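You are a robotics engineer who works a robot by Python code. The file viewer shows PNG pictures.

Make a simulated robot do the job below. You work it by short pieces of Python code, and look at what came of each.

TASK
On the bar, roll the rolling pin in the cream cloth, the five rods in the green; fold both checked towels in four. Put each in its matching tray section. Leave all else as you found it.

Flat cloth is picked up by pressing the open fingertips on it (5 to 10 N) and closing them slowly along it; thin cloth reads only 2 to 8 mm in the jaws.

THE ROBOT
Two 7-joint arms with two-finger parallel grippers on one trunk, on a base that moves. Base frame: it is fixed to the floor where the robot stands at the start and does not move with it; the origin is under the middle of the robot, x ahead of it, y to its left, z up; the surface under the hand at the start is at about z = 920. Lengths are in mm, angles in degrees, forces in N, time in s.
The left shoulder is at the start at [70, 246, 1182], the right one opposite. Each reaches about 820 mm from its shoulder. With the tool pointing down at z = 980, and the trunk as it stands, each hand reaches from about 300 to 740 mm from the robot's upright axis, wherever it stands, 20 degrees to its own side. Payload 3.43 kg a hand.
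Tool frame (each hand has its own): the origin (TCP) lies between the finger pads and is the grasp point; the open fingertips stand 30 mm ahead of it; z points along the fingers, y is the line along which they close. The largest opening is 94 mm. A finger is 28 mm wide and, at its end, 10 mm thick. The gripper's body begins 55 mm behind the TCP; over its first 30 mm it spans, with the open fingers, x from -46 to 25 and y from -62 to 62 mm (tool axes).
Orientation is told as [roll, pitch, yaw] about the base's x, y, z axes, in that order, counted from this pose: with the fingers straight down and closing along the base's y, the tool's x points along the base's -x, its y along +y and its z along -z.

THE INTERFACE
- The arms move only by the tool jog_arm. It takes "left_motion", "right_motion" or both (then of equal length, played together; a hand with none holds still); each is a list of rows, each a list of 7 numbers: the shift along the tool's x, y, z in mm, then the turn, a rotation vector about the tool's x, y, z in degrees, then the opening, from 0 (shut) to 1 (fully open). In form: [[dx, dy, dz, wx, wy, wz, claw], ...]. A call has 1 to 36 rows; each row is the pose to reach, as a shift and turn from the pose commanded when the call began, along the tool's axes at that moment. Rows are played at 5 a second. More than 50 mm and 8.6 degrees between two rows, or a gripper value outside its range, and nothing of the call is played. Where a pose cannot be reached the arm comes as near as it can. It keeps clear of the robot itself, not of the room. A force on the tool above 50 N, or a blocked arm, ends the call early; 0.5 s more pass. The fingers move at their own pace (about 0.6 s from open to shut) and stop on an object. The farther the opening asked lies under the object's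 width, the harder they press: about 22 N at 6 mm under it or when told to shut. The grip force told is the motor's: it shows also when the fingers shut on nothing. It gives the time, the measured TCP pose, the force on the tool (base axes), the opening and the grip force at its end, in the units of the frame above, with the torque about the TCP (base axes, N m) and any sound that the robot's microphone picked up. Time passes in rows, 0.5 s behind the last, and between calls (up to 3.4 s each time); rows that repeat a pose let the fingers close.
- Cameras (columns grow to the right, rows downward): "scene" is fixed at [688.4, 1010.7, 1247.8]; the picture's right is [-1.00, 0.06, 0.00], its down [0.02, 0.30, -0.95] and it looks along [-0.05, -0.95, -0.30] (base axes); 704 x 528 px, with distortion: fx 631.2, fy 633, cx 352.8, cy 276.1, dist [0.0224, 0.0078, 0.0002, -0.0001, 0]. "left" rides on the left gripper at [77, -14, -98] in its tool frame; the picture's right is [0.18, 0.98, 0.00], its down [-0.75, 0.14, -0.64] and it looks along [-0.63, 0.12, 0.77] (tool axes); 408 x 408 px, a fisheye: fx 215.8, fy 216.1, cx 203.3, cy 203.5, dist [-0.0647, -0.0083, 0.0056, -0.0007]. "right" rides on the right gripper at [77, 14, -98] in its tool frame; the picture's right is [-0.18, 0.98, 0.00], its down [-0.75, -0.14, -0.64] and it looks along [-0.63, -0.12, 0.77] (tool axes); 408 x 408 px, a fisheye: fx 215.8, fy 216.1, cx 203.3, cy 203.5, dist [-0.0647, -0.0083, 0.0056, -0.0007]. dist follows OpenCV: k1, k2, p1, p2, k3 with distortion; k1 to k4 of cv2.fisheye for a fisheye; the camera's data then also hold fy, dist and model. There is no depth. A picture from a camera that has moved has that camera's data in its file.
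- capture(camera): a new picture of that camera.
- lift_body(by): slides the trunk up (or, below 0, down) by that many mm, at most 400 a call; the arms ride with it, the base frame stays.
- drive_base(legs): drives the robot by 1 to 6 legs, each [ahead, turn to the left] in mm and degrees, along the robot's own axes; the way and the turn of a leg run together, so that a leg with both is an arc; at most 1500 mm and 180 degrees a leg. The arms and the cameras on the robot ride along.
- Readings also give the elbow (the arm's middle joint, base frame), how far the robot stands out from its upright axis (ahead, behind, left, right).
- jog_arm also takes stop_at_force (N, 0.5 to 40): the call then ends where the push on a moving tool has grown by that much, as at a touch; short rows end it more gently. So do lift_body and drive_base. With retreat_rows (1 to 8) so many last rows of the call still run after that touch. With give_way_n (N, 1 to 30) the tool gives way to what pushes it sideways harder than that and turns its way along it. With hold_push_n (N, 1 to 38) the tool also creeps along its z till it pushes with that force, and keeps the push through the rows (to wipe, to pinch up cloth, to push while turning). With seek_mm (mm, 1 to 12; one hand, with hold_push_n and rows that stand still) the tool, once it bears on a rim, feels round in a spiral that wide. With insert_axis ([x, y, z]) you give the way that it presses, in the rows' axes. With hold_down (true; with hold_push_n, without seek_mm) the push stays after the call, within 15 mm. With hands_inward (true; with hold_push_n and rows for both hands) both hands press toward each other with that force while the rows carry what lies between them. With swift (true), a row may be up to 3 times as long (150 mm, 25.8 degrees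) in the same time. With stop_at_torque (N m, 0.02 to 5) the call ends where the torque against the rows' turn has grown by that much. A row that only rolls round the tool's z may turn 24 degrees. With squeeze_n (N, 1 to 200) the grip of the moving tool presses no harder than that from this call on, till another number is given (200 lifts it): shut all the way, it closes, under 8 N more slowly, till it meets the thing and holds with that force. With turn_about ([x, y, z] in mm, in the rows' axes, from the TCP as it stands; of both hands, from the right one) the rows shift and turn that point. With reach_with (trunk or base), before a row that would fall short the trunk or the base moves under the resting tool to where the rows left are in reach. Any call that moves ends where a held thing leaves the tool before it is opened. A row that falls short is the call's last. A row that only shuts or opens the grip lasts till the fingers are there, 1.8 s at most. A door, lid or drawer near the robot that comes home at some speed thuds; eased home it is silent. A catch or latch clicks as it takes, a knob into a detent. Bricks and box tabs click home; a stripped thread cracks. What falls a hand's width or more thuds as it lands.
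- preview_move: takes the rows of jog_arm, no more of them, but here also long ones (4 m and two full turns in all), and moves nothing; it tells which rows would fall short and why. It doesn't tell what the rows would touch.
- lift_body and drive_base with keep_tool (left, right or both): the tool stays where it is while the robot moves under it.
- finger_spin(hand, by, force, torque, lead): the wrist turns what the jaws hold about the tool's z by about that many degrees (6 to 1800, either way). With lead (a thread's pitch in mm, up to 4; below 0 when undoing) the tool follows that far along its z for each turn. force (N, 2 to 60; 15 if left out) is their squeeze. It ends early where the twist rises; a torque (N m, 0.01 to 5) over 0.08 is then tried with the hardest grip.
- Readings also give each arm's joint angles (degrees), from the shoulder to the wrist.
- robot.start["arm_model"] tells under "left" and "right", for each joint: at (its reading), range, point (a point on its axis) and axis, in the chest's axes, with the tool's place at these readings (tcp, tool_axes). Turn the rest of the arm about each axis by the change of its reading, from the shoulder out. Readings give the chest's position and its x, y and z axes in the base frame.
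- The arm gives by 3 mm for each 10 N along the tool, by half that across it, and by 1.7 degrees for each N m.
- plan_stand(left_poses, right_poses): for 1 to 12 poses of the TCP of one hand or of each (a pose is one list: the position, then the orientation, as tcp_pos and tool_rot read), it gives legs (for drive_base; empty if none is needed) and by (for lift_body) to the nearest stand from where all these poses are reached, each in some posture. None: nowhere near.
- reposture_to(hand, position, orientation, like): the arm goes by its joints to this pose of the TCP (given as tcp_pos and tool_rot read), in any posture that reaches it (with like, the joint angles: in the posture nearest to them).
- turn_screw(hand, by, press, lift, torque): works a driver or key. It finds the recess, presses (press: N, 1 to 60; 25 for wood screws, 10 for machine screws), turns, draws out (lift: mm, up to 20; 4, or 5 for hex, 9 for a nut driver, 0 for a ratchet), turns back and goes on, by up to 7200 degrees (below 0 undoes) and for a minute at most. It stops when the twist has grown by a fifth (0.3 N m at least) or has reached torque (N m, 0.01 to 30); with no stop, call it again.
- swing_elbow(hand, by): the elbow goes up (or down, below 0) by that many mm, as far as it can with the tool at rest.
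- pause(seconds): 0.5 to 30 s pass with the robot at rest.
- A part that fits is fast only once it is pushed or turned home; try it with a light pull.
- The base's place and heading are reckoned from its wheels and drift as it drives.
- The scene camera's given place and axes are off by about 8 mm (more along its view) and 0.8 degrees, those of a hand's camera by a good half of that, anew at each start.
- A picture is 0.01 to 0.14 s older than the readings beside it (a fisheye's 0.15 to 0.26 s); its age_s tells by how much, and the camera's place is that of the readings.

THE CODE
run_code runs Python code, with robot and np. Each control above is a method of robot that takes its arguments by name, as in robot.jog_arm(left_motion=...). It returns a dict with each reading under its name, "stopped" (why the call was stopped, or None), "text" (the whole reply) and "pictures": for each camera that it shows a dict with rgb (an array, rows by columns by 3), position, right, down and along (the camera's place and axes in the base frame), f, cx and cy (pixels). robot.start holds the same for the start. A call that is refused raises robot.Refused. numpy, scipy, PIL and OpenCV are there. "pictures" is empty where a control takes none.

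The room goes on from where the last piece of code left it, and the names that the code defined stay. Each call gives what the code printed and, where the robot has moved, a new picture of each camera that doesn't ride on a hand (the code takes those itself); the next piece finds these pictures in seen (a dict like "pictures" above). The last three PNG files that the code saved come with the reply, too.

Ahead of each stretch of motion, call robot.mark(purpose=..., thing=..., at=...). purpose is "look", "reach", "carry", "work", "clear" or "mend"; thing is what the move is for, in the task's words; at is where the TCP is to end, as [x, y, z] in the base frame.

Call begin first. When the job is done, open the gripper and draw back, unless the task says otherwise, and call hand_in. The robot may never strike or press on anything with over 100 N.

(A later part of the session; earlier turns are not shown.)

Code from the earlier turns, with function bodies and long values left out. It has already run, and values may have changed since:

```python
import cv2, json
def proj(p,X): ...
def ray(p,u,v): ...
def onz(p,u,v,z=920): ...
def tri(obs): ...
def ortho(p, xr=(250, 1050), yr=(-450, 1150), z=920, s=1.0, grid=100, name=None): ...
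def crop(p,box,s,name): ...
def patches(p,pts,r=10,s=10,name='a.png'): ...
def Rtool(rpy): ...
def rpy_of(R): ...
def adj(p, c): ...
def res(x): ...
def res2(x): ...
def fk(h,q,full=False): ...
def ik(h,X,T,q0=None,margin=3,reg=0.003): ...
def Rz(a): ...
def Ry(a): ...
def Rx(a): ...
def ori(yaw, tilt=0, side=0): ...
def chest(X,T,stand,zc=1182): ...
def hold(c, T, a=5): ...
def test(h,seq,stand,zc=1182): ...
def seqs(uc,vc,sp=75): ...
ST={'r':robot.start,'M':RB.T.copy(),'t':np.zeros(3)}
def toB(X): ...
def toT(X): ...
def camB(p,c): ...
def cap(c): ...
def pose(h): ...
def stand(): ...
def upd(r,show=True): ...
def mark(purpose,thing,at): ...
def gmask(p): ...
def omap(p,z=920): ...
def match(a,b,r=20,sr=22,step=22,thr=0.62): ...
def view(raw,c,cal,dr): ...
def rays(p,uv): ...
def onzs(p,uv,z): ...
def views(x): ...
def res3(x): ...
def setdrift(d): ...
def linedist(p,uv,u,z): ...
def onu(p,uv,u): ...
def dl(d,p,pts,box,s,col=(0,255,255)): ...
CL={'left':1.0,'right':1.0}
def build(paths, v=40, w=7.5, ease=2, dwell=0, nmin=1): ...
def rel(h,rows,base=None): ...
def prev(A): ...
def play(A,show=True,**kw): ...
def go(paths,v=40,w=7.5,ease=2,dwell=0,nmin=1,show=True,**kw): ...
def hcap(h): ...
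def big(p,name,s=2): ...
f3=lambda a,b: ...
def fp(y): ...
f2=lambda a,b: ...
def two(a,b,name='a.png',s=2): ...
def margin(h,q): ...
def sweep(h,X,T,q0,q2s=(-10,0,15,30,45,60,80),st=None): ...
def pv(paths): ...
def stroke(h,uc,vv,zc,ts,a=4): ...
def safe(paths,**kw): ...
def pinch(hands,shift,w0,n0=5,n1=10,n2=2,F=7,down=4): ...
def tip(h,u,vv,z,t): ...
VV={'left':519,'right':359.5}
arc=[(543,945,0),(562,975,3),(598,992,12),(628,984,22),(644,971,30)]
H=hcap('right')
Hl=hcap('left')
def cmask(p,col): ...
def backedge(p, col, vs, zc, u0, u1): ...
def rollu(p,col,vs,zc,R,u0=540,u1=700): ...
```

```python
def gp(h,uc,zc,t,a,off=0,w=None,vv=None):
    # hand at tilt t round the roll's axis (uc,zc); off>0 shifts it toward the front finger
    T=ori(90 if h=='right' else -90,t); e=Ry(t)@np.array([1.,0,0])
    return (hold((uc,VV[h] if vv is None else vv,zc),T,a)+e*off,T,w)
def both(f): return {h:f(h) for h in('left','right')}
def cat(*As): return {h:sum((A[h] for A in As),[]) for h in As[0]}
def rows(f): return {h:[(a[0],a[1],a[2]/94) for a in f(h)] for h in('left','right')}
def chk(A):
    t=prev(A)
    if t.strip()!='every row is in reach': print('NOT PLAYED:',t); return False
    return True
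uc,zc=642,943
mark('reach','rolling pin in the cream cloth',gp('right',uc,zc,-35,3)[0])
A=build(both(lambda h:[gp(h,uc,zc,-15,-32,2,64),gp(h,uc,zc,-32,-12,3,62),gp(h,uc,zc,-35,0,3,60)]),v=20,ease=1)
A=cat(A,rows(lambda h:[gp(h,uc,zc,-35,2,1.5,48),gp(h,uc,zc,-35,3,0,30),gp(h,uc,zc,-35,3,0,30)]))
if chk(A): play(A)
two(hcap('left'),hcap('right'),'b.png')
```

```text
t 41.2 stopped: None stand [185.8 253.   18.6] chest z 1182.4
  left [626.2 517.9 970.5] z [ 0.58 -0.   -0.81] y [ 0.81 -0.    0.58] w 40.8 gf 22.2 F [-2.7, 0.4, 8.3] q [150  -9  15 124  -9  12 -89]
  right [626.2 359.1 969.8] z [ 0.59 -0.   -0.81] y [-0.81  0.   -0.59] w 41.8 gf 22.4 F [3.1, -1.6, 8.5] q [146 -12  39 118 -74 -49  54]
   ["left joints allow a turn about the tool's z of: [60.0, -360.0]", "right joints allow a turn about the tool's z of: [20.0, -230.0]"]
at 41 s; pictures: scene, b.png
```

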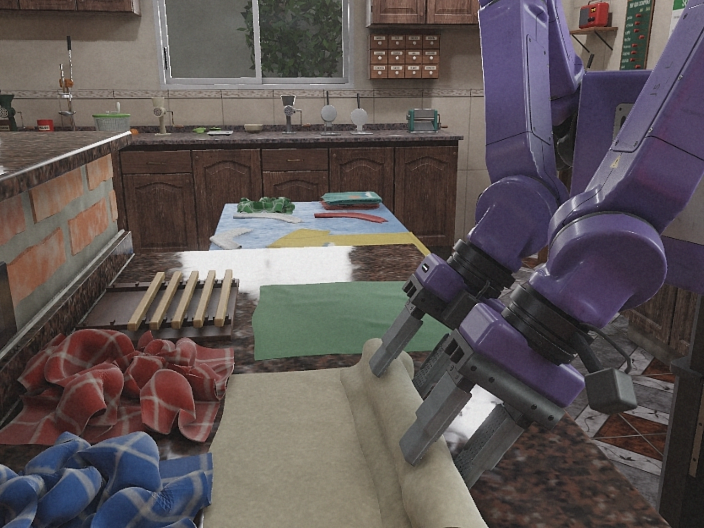

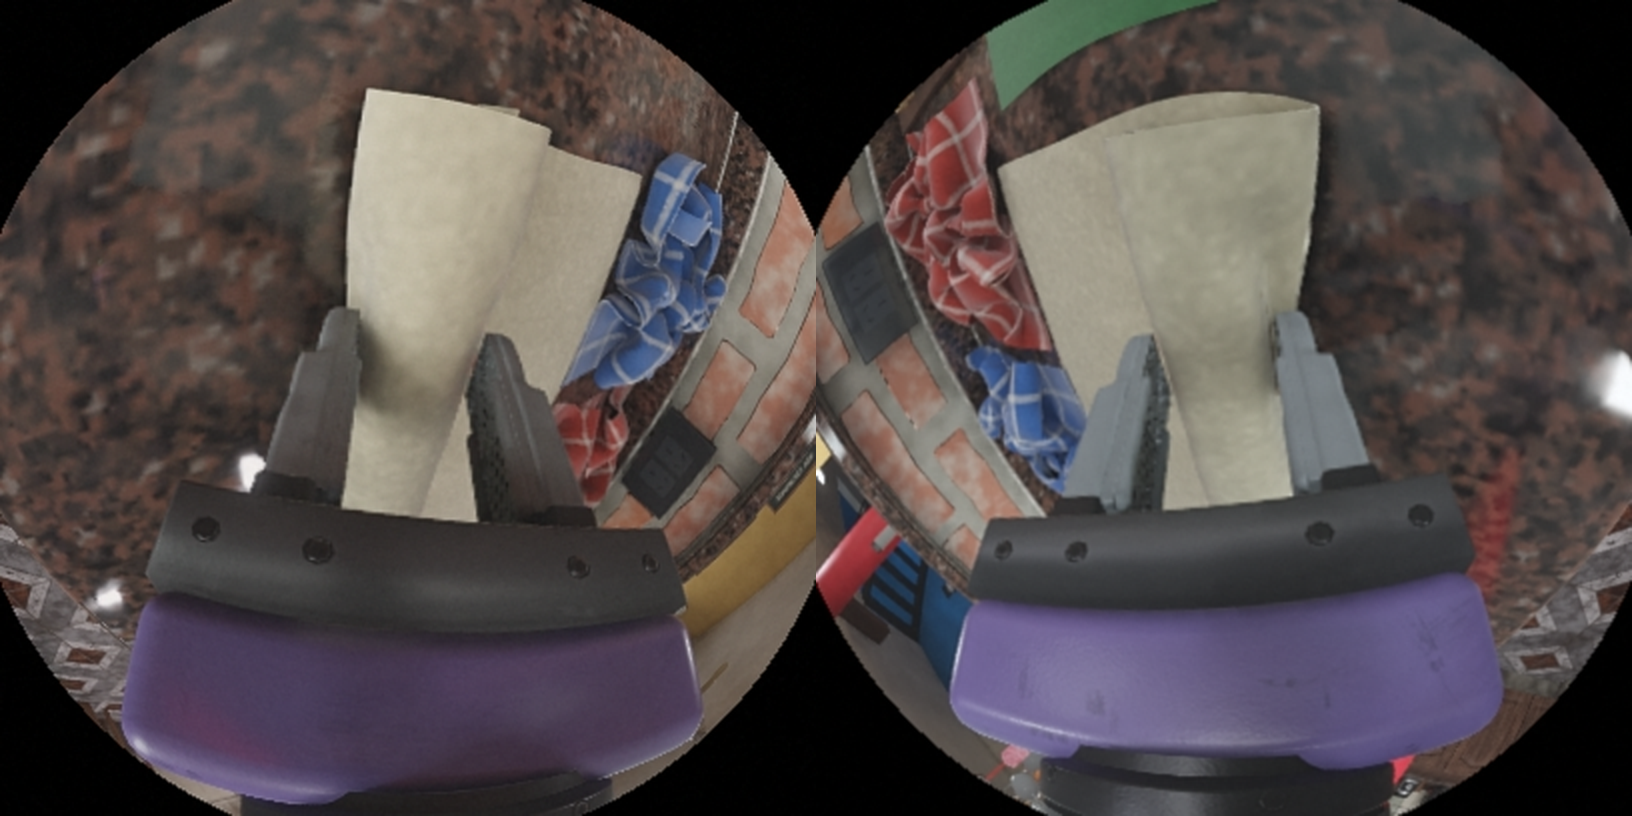

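```python
CMD={h:A[h][-1][:2] for h in A}
def pose_m(h):
    r=ST['r']; return toB(r[h+'_tcp_pos']),ST['M']@Rtool(r[h+'_tool_rot'])
def pose(h): return CMD[h] if CMD.get(h) is not None else pose_m(h)
def upd(r,show=True):
    if 'left_tcp_pos' in r: ST['r']=r
    if show:
        print('t',r.get('time_s'),'stopped:',r['stopped'],'stand',np.round(stand(),1),'chest z',r['chest position'][2])
        for h in('left','right'):
            X,T=pose_m(h); print(' ',h,np.round(X,1),'z',np.round(T[:,2],2),'y',np.round(T[:,1],2),'w',r[h+'_grip_width'],'gf',r[h+'_finger_force'],'F',r[h+'_ft_force'],'q',np.round(r[h+'_joint angles']).astype(int))
    known=('time_s','left_','right_','trunk travel','robot x','stands out','chest ','left joints allow','right joints allow','stopped in')
    ex=[l for l in r['text'].split('\n') if l.strip() and not l.startswith(known)]
    if ex: print('  ',ex)
    return r
def play(A,show=True,**kw):
    n=len(next(iter(A.values())))
    for i in range(0,n,36):
        r=robot.jog_arm(**{h+'_motion':rel(h,a[i:i+36]) for h,a in A.items()},**kw)
        upd(r,show and (i+36>=n or bool(r['stopped'])))
        short='out of reach' in r['text']
        for h,a in A.items():
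            CL[h]=a[i:i+36][-1][2] if not short else r[h+'_grip_width']/94*(r[h+'_finger_force']<3)
            loaded=np.linalg.norm(r[h+'_ft_force'])>3.5
            CMD[h]=a[i:i+36][-1][:2] if (loaded and not r['stopped'] and not short and 'hold_push_n' not in kw) else None
        if r['stopped'] or short: break
    return r
def turnrows(u0,u1,z0,z1,t0,t1,a,w,lift=2,n=12):
    sp=np.minimum(1,np.minimum(np.arange(1,n+1),np.arange(n,0,-1))/2.); s=np.cumsum(sp)/sp.sum()
    return rows(lambda h:[gp(h,u0+(u1-u0)*k,z0+(z1-z0)*k+lift*np.sin(np.pi*k),t0+(t1-t0)*k,a,0,w) for k in s])
mark('work','rolling pin in the cream cloth',gp('right',620,944,42,-2)[0])
A=turnrows(644,620,943,944,-35,42,-2,30)
if chk(A): play(A)
two(hcap('left'),hcap('right'),'b.png')
```

```text
t 43.9 stopped: stopped in row 6 (left hand): the held thing left the tool; the commanded pose is now the measured one stand [185.7 253.   18.6] chest z 1182.5
  left [635.2 517.6 985.9] z [-0.02 -0.   -1.  ] y [ 1.    0.   -0.02] w 30.8 gf 4.4 F [-0.8, -1.8, 5.0] q [141  -8  16  95   9 -54 -73]
  right [635.  359.5 986.7] z [-0.01 -0.01 -1.  ] y [-1.    0.01  0.01] w 30.4 gf 2.6 F [-0.4, -0.4, 4.2] q [128  13  47 102 -34 -67  10]
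at 44 s; pictures: scene, b.png
```

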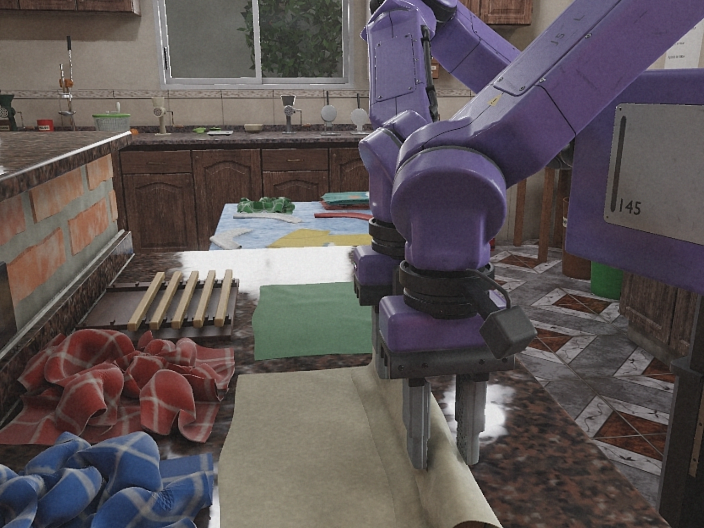

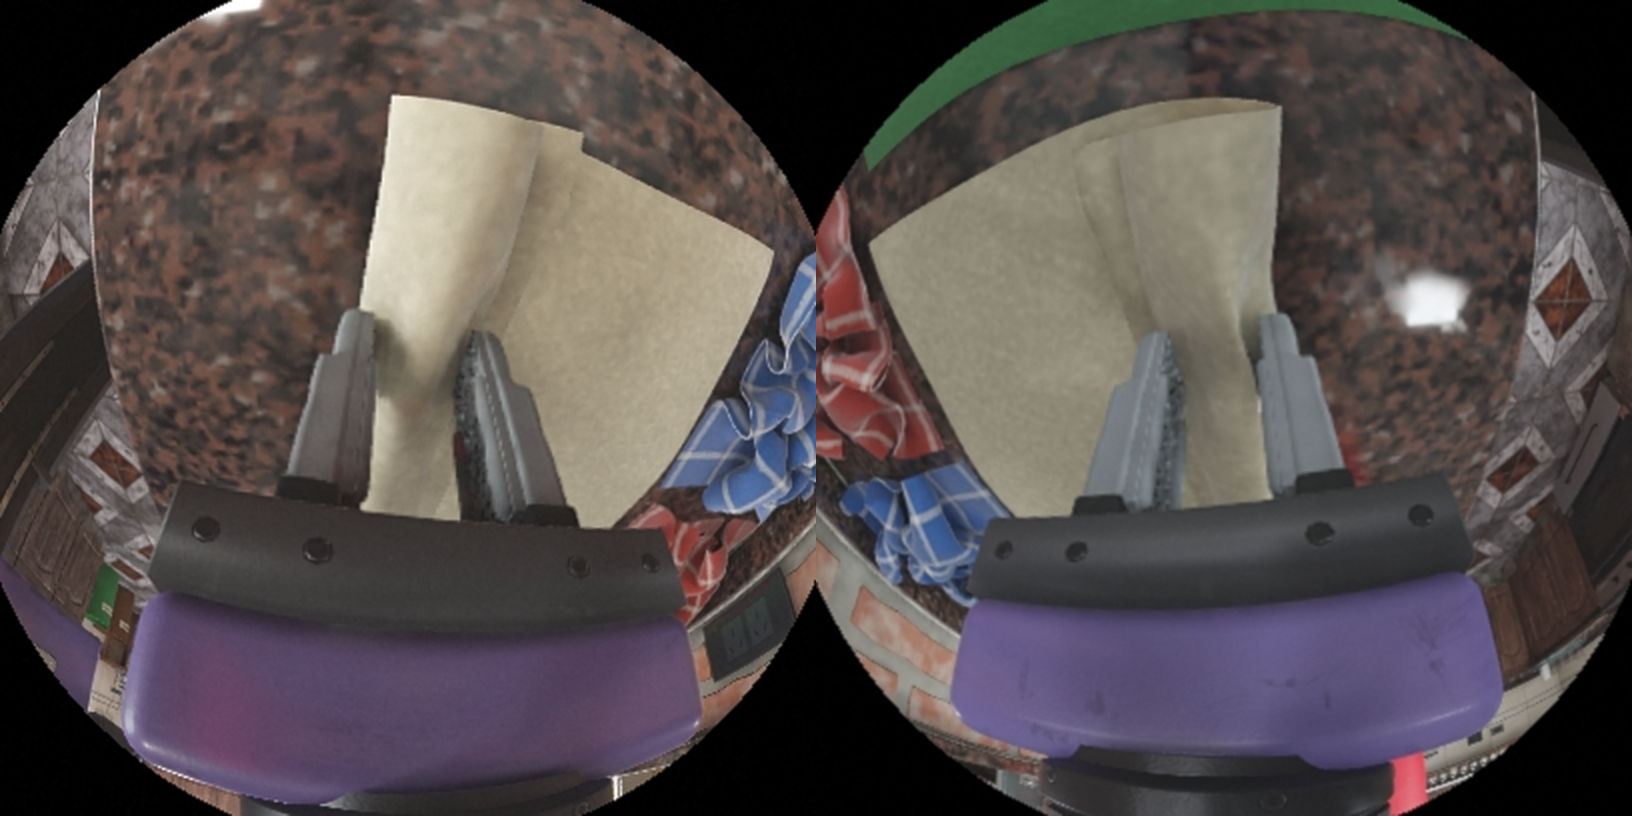

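```python
CMD={'left':None,'right':None}; CL={h:30/94 for h in CL}
uc,zc=635,942
mark('mend','rolling pin in the cream cloth',gp('right',uc,zc,-26,7)[0])
A=build(both(lambda h:[gp(h,uc,zc,-2,-16,0,56),gp(h,uc,zc,-18,-4,1,58),gp(h,uc,zc,-26,7,2,54)]),v=10,w=6,ease=1,dwell=1)
A=cat(A,rows(lambda h:[gp(h,uc,zc,-26,7.5,0,46),gp(h,uc,zc,-26,7.5,0,33),gp(h,uc,zc,-26,7.5,0,33)]))
if chk(A): play(A)
two(hcap('left'),hcap('right'),'b.png')
```

```text
t 46.7 stopped: None stand [185.8 253.   18.6] chest z 1183.4
  left [625.1 519.6 961.8] z [ 0.44 -0.   -0.9 ] y [0.9  0.   0.44] w 43.2 gf 21.7 F [-1.0, -0.3, 3.6] q [148  -8  15 118  -5  -3 -85]
  right [625.5 360.4 962.4] z [ 0.44  0.   -0.9 ] y [-0.9  -0.   -0.44] w 43.6 gf 21.9 F [0.4, -0.7, 5.2] q [142  -6  39 116 -65 -46  40]
at 47 s; pictures: scene, b.png
```

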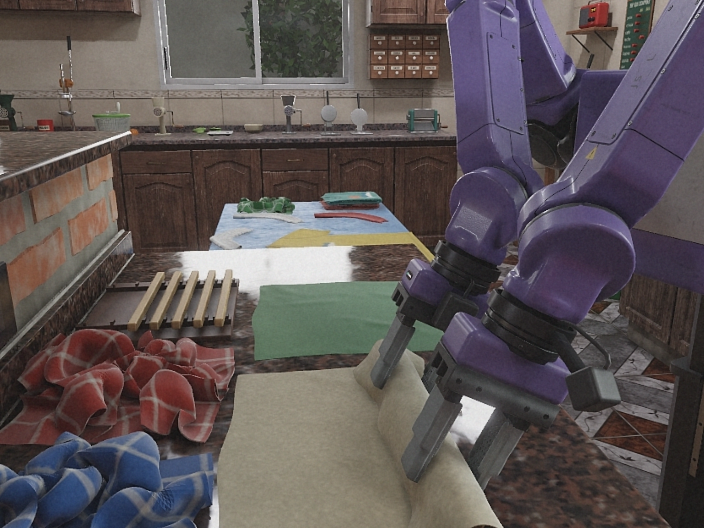

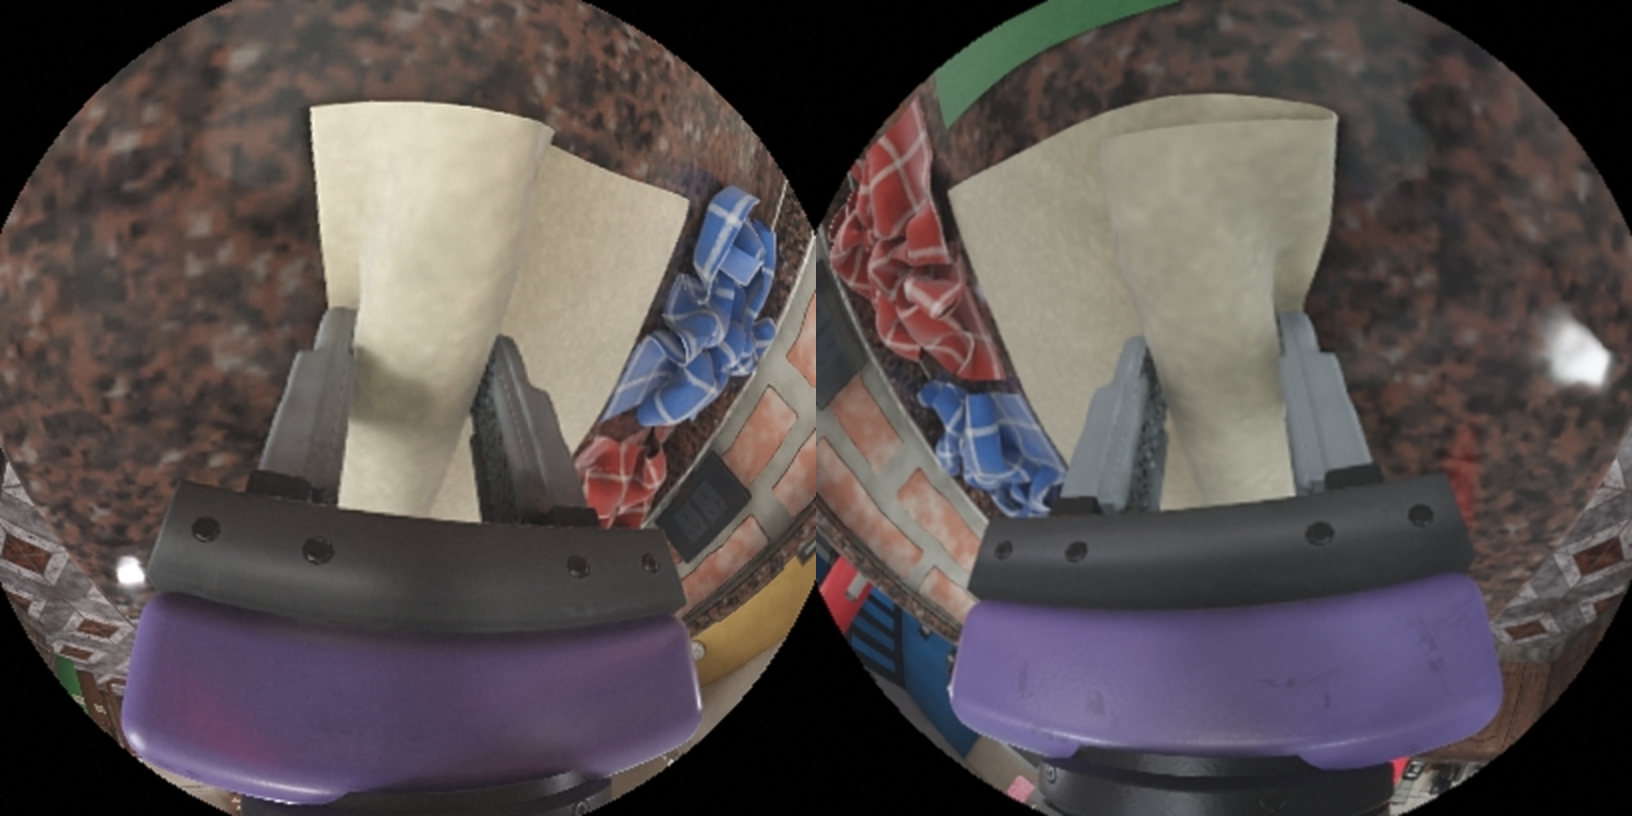

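```python
mark('work','rolling pin in the cream cloth',gp('right',620,948,46,7.5)[0])
A=turnrows(635,618,943,948,-26,46,7.5,33,lift=3,n=11)
if chk(A): play(A)
two(hcap('left'),hcap('right'),'b.png'); crop(cap('scene'),(300,300,600,528),4,'c.png')
```

```text
t 49.5 stopped: None stand [185.8 253.   18.6] chest z 1182.2
  left [635.2 518.9 964.4] z [-0.72 -0.   -0.7 ] y [ 0.7  -0.   -0.72] w 43.2 gf 21.2 F [3.7, -4.1, 12.2] q [ 104  -13   16   41   43 -140  -32]
  right [635.8 360.1 965.1] z [-0.72  0.   -0.69] y [-0.69 -0.    0.72] w 43.2 gf 21.7 F [0.7, 4.3, 8.5] q [ 103   12   53   68   12 -109   -1]
at 50 s; pictures: scene, b.png, c.png
```

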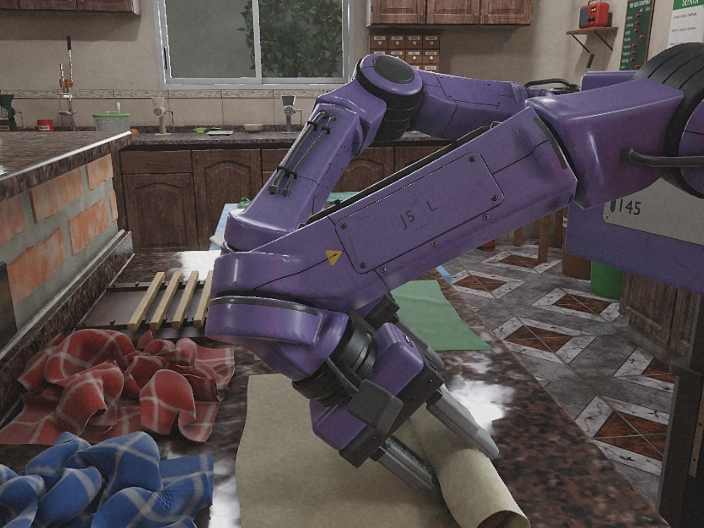

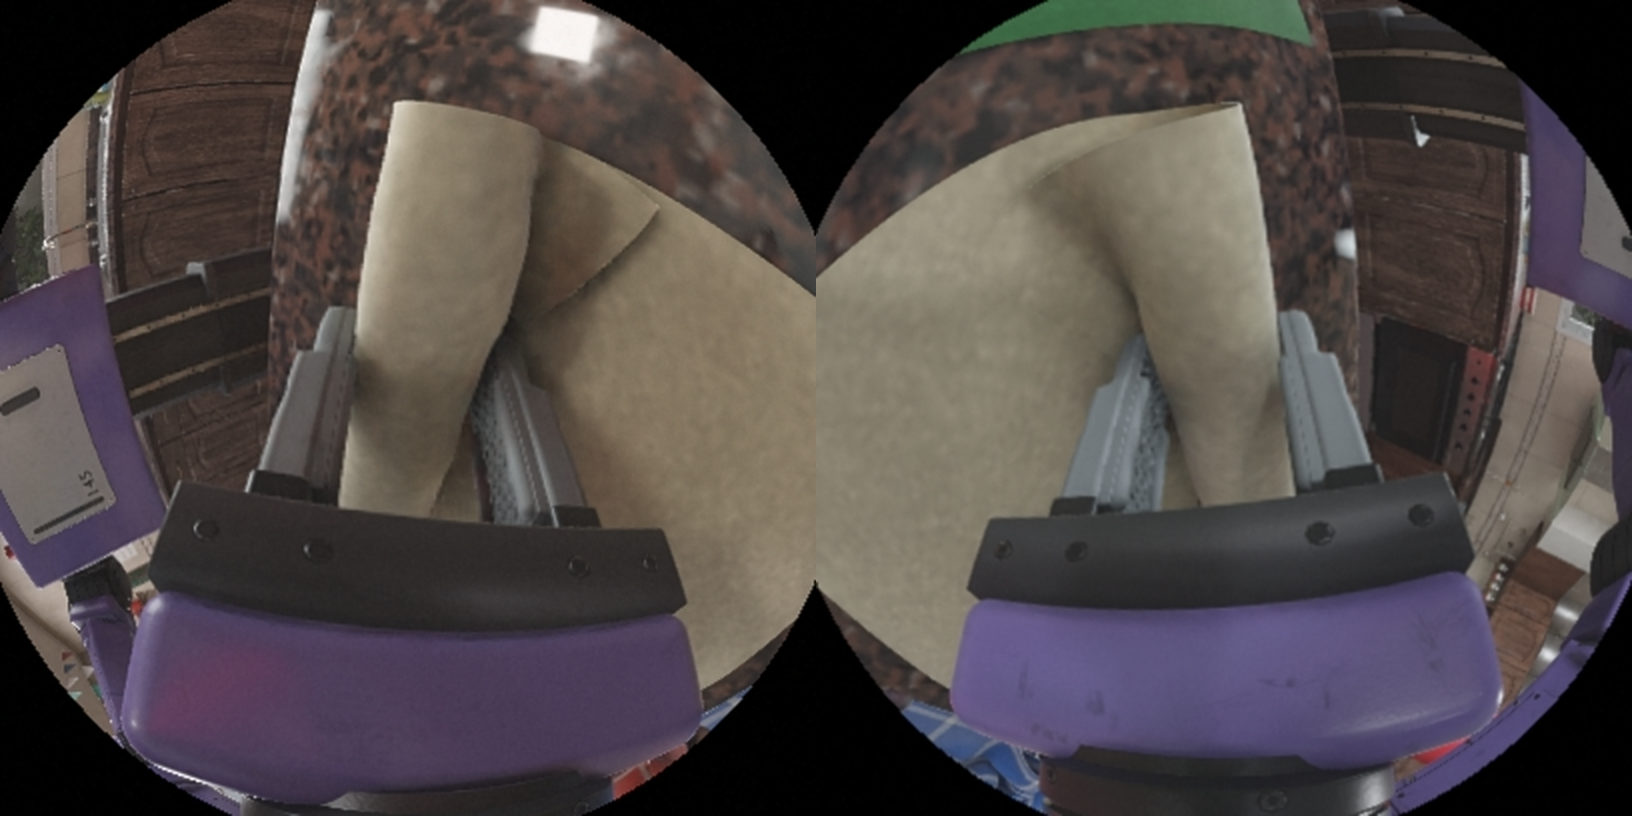

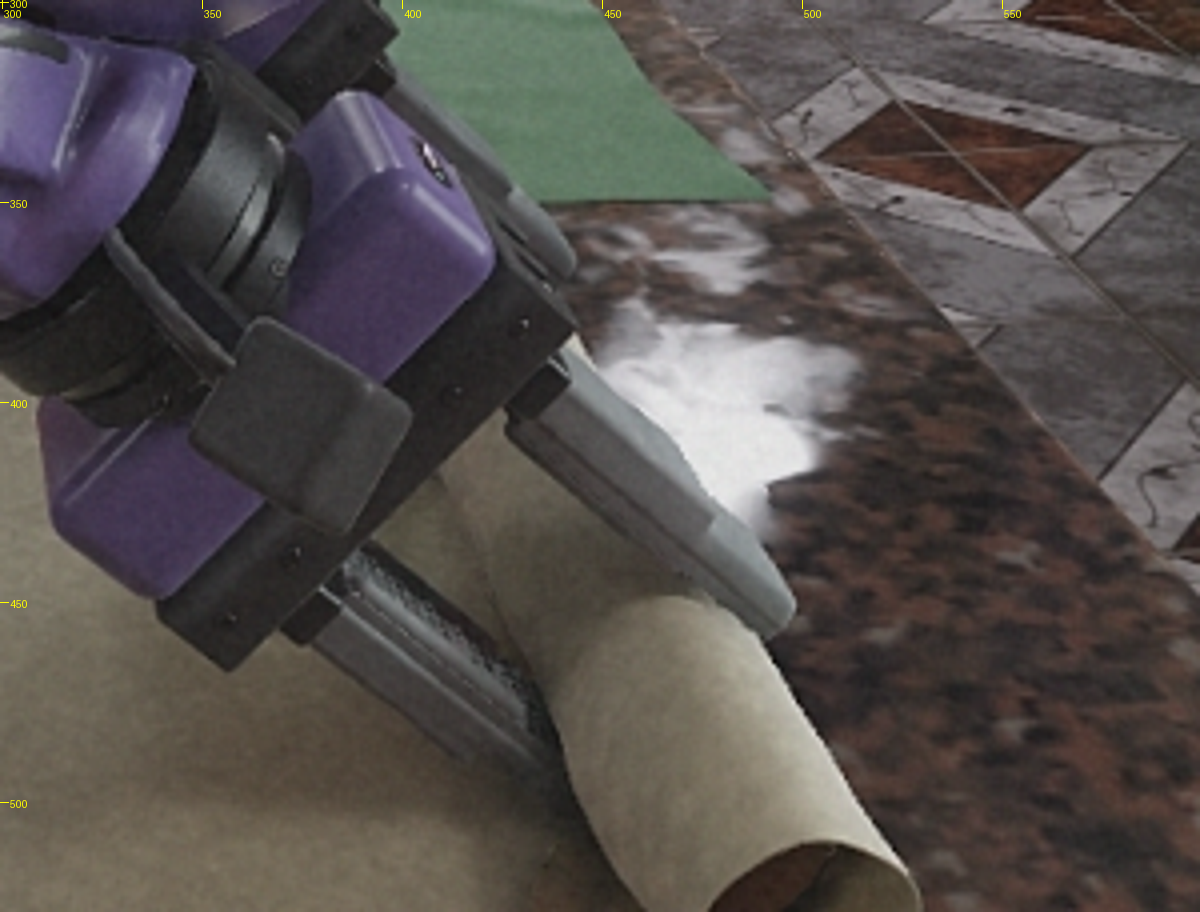

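```python
mark('clear','rolling pin in the cream cloth',gp('right',612,942,-15,-40)[0])
A=rows(lambda h:[gp(h,618,949,46,7,-1,44),gp(h,618,949,46,7,-2.5,49),gp(h,618,949,45,6,-2.5,49),gp(h,613,943,42,-2,-2,51),gp(h,613,943,38,-8,0,56),
  gp(h,613,943,32,-18,0,60),gp(h,613,943,24,-30,0,58),gp(h,613,943,16,-38,0,48),gp(h,613,943,8,-42,0,36),gp(h,613,943,0,-43,0,26),gp(h,613,943,-6,-43,0,18)])
if chk(A): play(A)
H=hcap('right');Hl=hcap('left');two(Hl,H); crop(cap('scene'),(300,300,600,528),4,'c.png')
print('L',rollu(Hl,'cream',[600,570,550,440],943,23.5,520))
print('R',rollu(H,'cream',[280,310,330,440],943,23.5,520))
```

```text
t 52.4 stopped: None stand [185.8 253.   18.6] chest z 1183.2
  left [ 606.2  519.8 1012.9] z [ 0.1 -0.  -1. ] y [ 1.  -0.   0.1] w 18.4 gf 0.0 F [-0.9, -0.7, 0.8] q [152  -5  17 109   5 -44 -76]
  right [ 607.   359.6 1013.4] z [ 0.1 -0.  -1. ] y [-1.   0.  -0.1] w 18.2 gf 0.0 F [0.2, -0.1, -0.2] q [137  11  48 110 -37 -64  17]
L [624.4 620.4 619.9 649.6]
R [616.5 619.3 620.3 645.6]
at 52 s; pictures: scene, a.png, c.png
```

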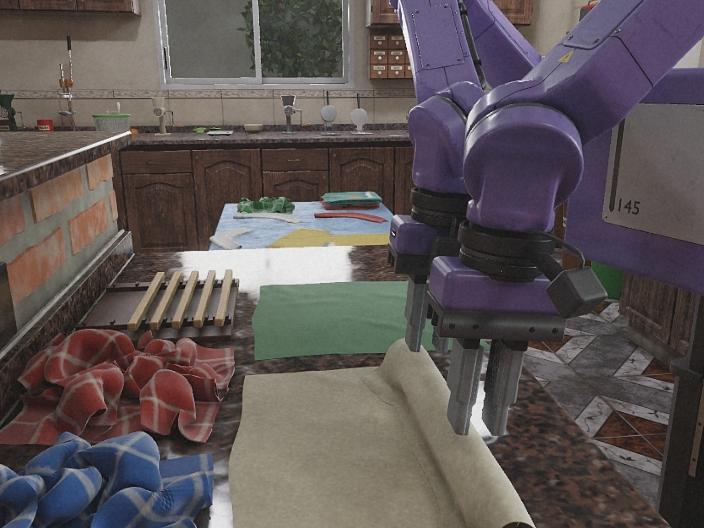

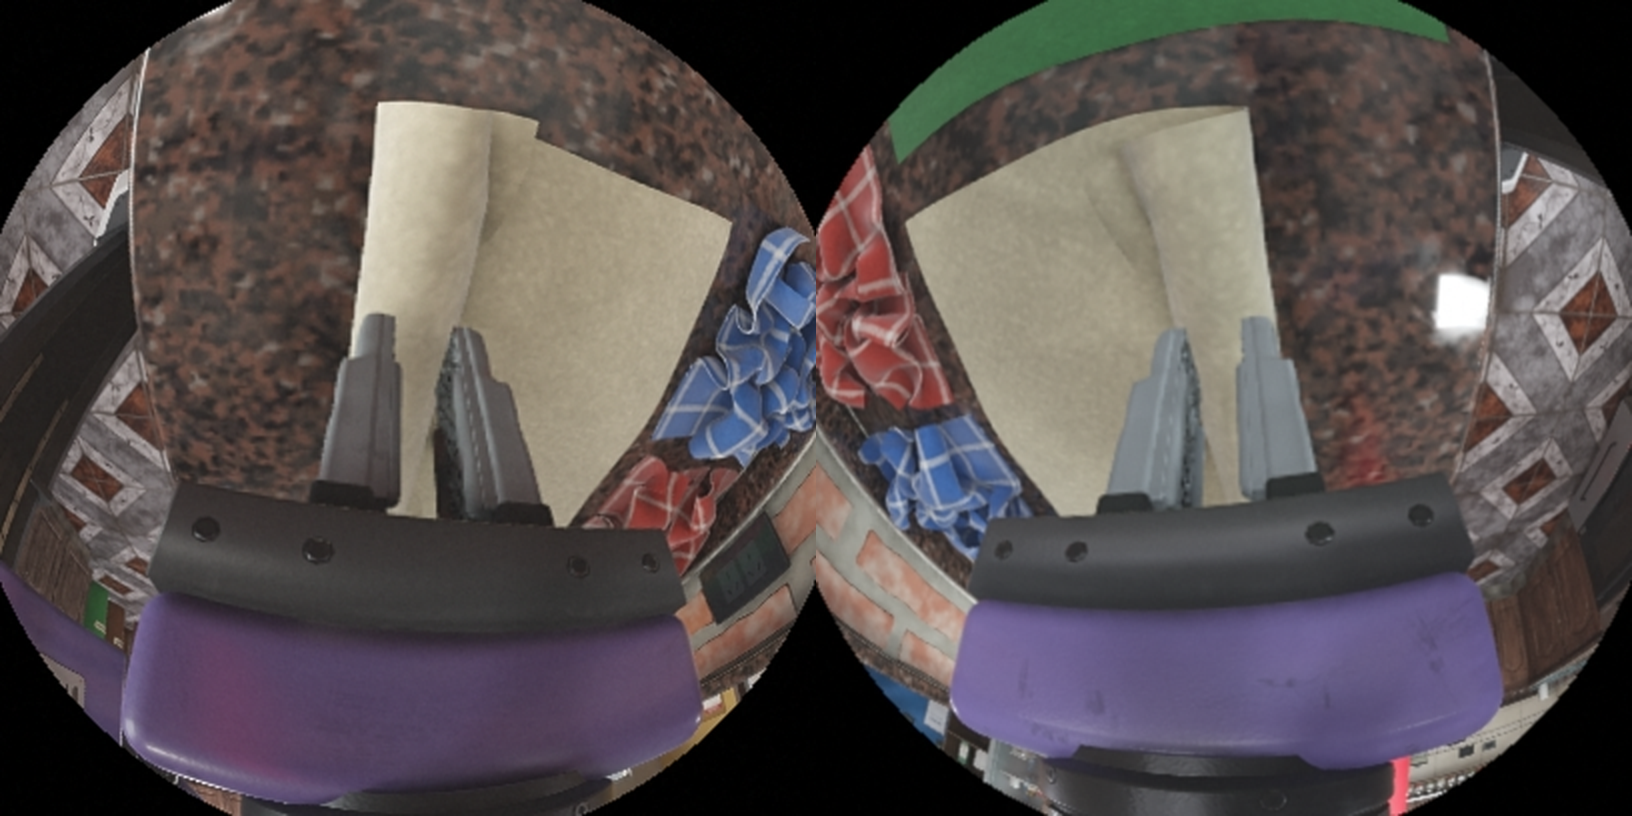

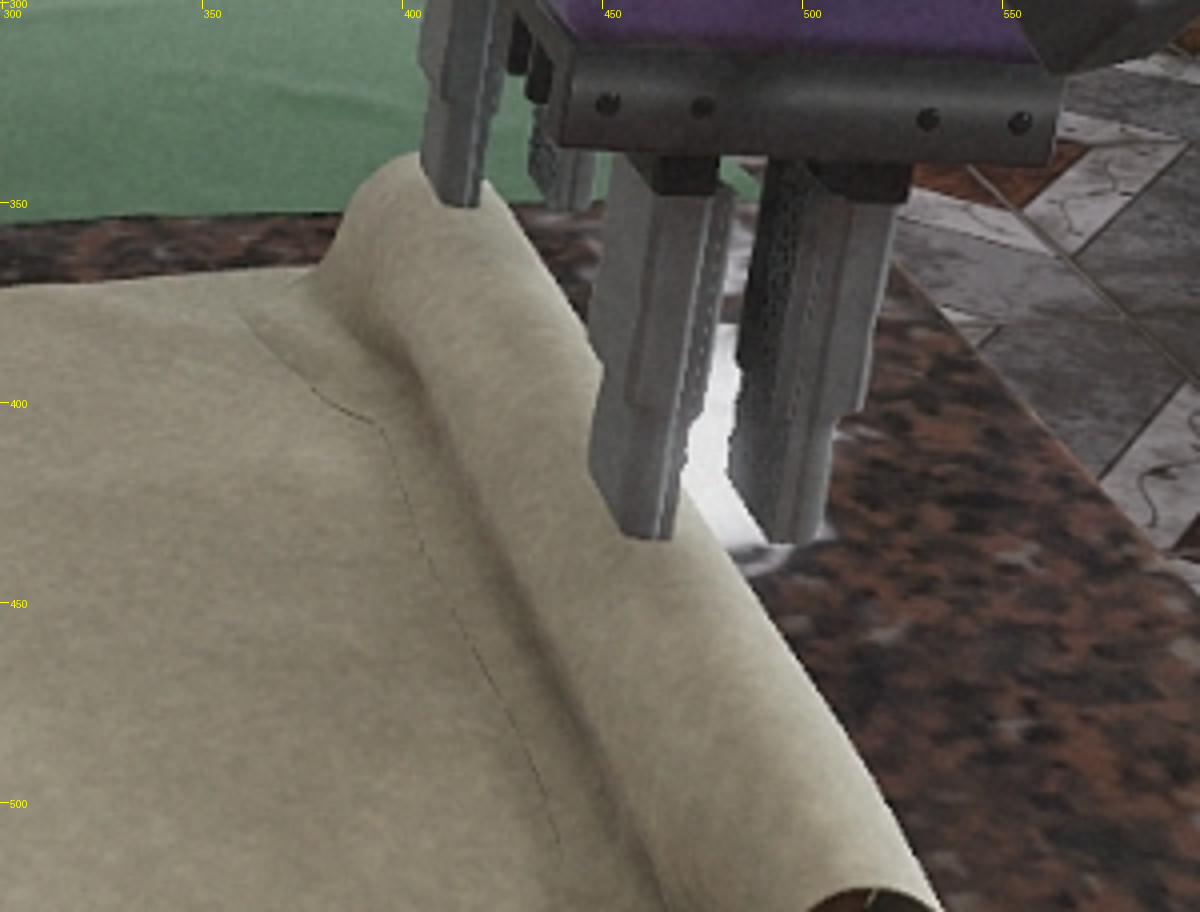

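```python
def platepath(u0,zc,R,tau,g=14,th0=-25,th1=22,press=2.5,step=6):
    b=g/2+8.5; e=np.array([np.cos(np.radians(tau)),-np.sin(np.radians(tau))])
    LA=R*np.radians(tau-th0);LB=2*b;LC=R*np.radians(th1-tau);Lt=LA+LB+LC; out=[]
    for s_ in np.linspace(0,Lt,int(np.ceil(Lt/step))+1):
        if s_<LA: th=np.radians(th0)+s_/R; s=b
        elif s_<LA+LB: th=np.radians(tau); s=b-(s_-LA)
        else: th=np.radians(tau)+(s_-LA-LB)/R; s=-b
        out.append(np.array([u0+s_,zc])+R*np.array([np.sin(th),np.cos(th)])-s*e-[0,press])
    return out,Lt
def tiprows(pts,tau,g): return rows(lambda h:[tip(h,p[0],VV[h],p[1],tau)+(g,) for p in pts])
tau=-8
pts,Lt=platepath(619,942,22.5,tau,step=5); print(np.round(pts,1).tolist(),Lt)
mark('work','rolling pin in the cream cloth',tip('right',pts[-1][0],359.5,pts[-1][1],tau)[0])
A=tiprows([(603,980),pts[0]+[1,13],pts[0]+[-1,5],pts[0]]+pts[1:4],tau,14)
if chk(A): play(A)
```

```text
[[594.1, 957.7], [603.8, 959.3], [613.6, 960.1], [623.4, 960.8], [633.3, 961.4], [643.1, 962.1], [653.0, 962.8], [662.8, 963.5], [672.7, 964.1], [682.5, 963.9], [692.2, 962.5]] 49.45685683984003
t 54.3 stopped: None stand [185.8 253.   18.6] chest z 1183.1
  left [618.1 519.3 991.3] z [ 0.14 -0.   -0.99] y [0.99 0.   0.14] w 14.4 gf 0.1 F [-0.7, 0.1, 0.7] q [148  -6  17 108   3 -38 -76]
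  right [618.2 360.2 991.6] z [ 0.14  0.01 -0.99] y [-0.99  0.   -0.14] w 14.4 gf 0.6 F [-0.6, -0.1, 2.5] q [136   9  45 110 -42 -59  17]
at 54 s; pictures: scene
```

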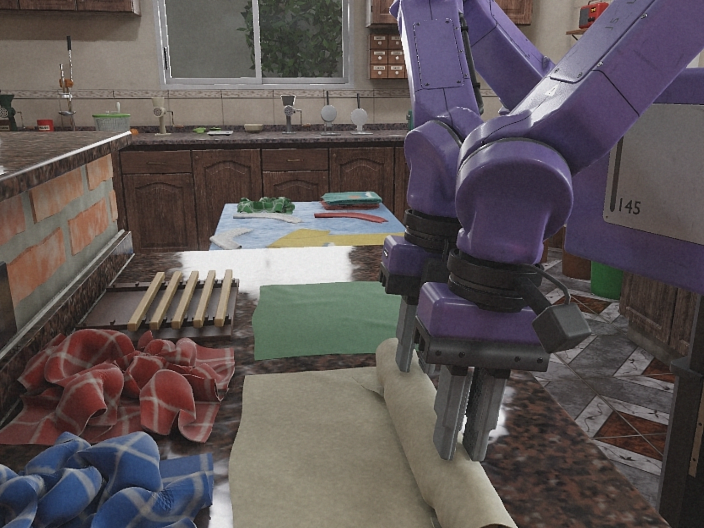

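```python
A=tiprows([p-[0,1.5] for p in pts[3:]],tau,14)
play(A,hold_push_n=4)
H=hcap('right');Hl=hcap('left');two(Hl,H); crop(cap('scene'),(300,300,600,528),4,'c.png')
print('L',rollu(Hl,'cream',[600,570,550],943,23.5,560,760))
print('R',rollu(H,'cream',[280,310,330],943,23.5,560,760))
```

```text
t 56.4 stopped: None stand [185.8 253.   18.6] chest z 1183.1
  left [688.  519.3 994.2] z [ 0.14  0.01 -0.99] y [0.99 0.01 0.14] w 13.8 gf 0.1 F [-1.0, -0.7, 0.2] q [139  -8  16  89   5 -48 -73]
  right [688.3 359.1 995. ] z [ 0.14 -0.   -0.99] y [-0.99  0.   -0.14] w 14.2 gf 0.1 F [-0.3, 0.1, -0.3] q [130  11  43  97 -39 -64   7]
L [674.  672.  677.3]
R [674.8 673.1 673.6]
at 56 s; pictures: scene, a.png, c.png
```

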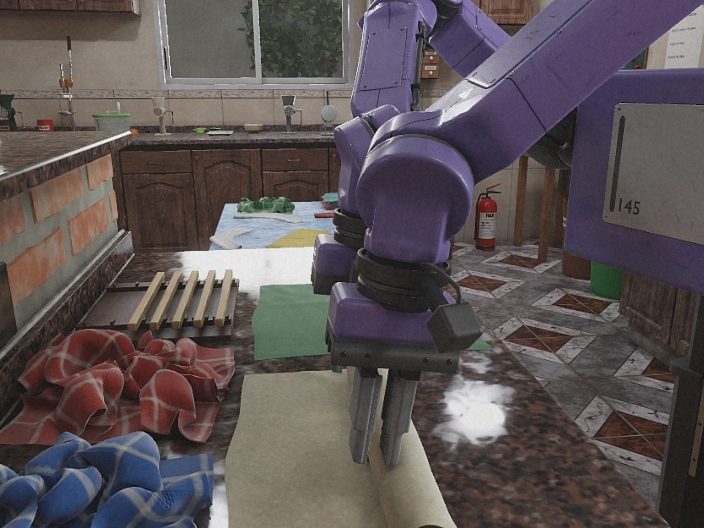

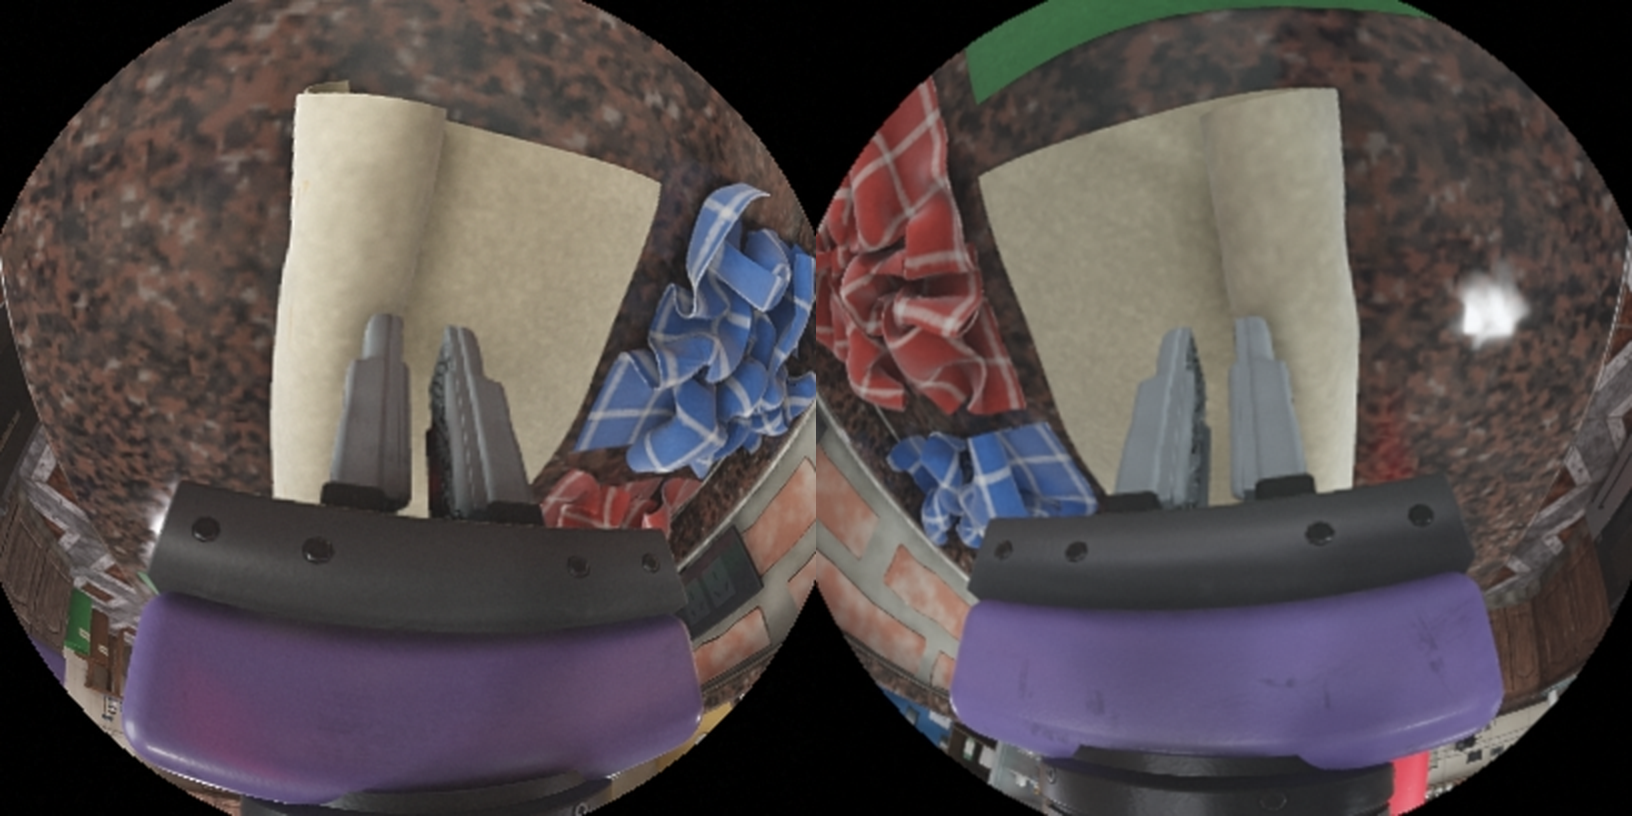

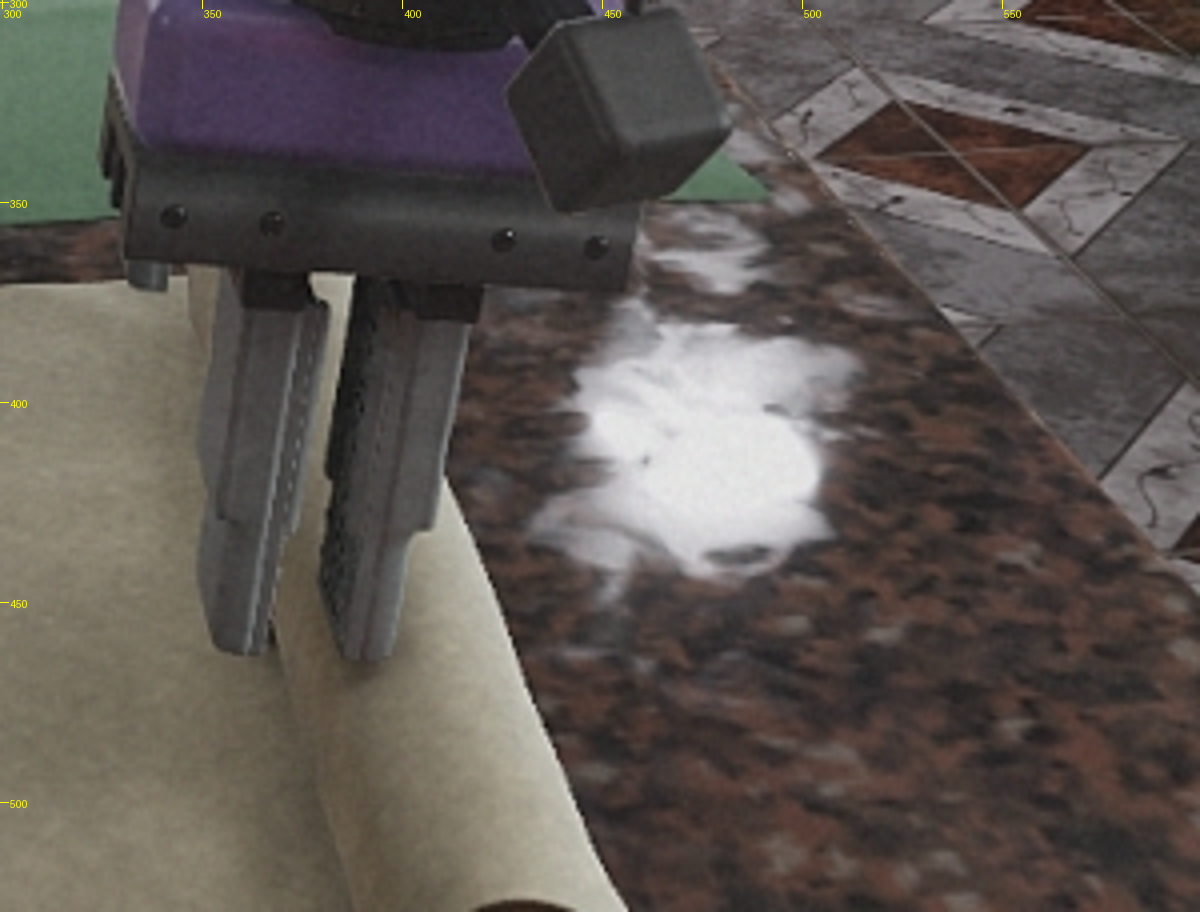

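```python
print('far corners',onz(Hl,*f2(660,184),921),onz(H,*f2(979-816,177),921), 'mid', onz(Hl,*f2(585,385),921),onz(H,*f2(1040-816,370),921))
uc,zc=673,943
mark('reach','rolling pin in the cream cloth',gp('right',uc,zc,-24,7)[0])
A=rows(lambda h:[gp(h,688,zc,-8,-29,0,24),gp(h,681,zc,-10,-32,0,50),gp(h,675,zc,-14,-28,0,62),gp(h,uc,zc,-19,-16,1,62),gp(h,uc,zc,-23,-3,2,60),gp(h,uc,zc,-24,5,2,58),gp(h,uc,zc,-24,7,1.5,56),
   gp(h,uc,zc,-24,7.5,0,50),gp(h,uc,zc,-24,7.5,0,35),gp(h,uc,zc,-24,7.5,0,35)])
if chk(A): r=play(A)
if min(r['left_grip_width'],r['right_grip_width'])>42:
    mark('work','rolling pin in the cream cloth',gp('right',655,943,26,7.5)[0])
    A=turnrows(673,655,944,944,-24,26,7.5,35,lift=4,n=8)
    if chk(A): play(A)
H=hcap('right');Hl=hcap('left');two(Hl,H); crop(cap('scene'),(300,300,600,528),4,'c.png')
```

```text
far corners [806.48 608.44 921.  ] [803.15 267.07 921.  ] mid [812.4  482.26 921.  ] [811.54 385.32 921.  ]
t 58.1 stopped: stopped in row 7 (right hand): the force on the tool passed its limit at 62 N (the readings are from after the stop); the commanded pose is now the measured one stand [186.1 253.1  18.6] chest z 1182.3
  left [657.9 519.1 999.2] z [ 0.35 -0.   -0.94] y [ 0.94 -0.01  0.35] w 57.2 gf 0.0 F [-4.0, 0.5, 12.6] q [148  -6  16 107  -2 -23 -80]
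  right [ 654.8  360.8 1000.5] z [ 0.33 -0.01 -0.94] y [-0.94 -0.01 -0.33] w 57.6 gf 0.1 F [-3.3, -3.2, 16.1] q [140   4  41 108 -50 -55  21]
   ['stops so far: 1, the hardest at 62 N']
t 59.1 stopped: stopped in row 3 (right hand): the force on the tool passed its limit at 61 N (the readings are from after the stop); the commanded pose is now the measured one stand [186.  253.1  18.6] chest z 1182.6
  left [661.4 519.4 980.3] z [ 0.36 -0.   -0.93] y [ 0.93 -0.01  0.36] w 35.6 gf 4.4 F [-0.5, -1.1, 4.7] q [146  -7  16 107  -4 -19 -80]
  right [661.3 364.3 993. ] z [ 0.35 -0.   -0.94] y [-0.94 -0.01 -0.35] w 34.4 gf 0.0 F [0.1, -0.2, -0.9] q [139   2  40 108 -52 -52  22]
   ['stops so far: 2, the hardest at 62 N']
at 60 s; hardest force stop 62 N; pictures: scene, a.png, c.png
```

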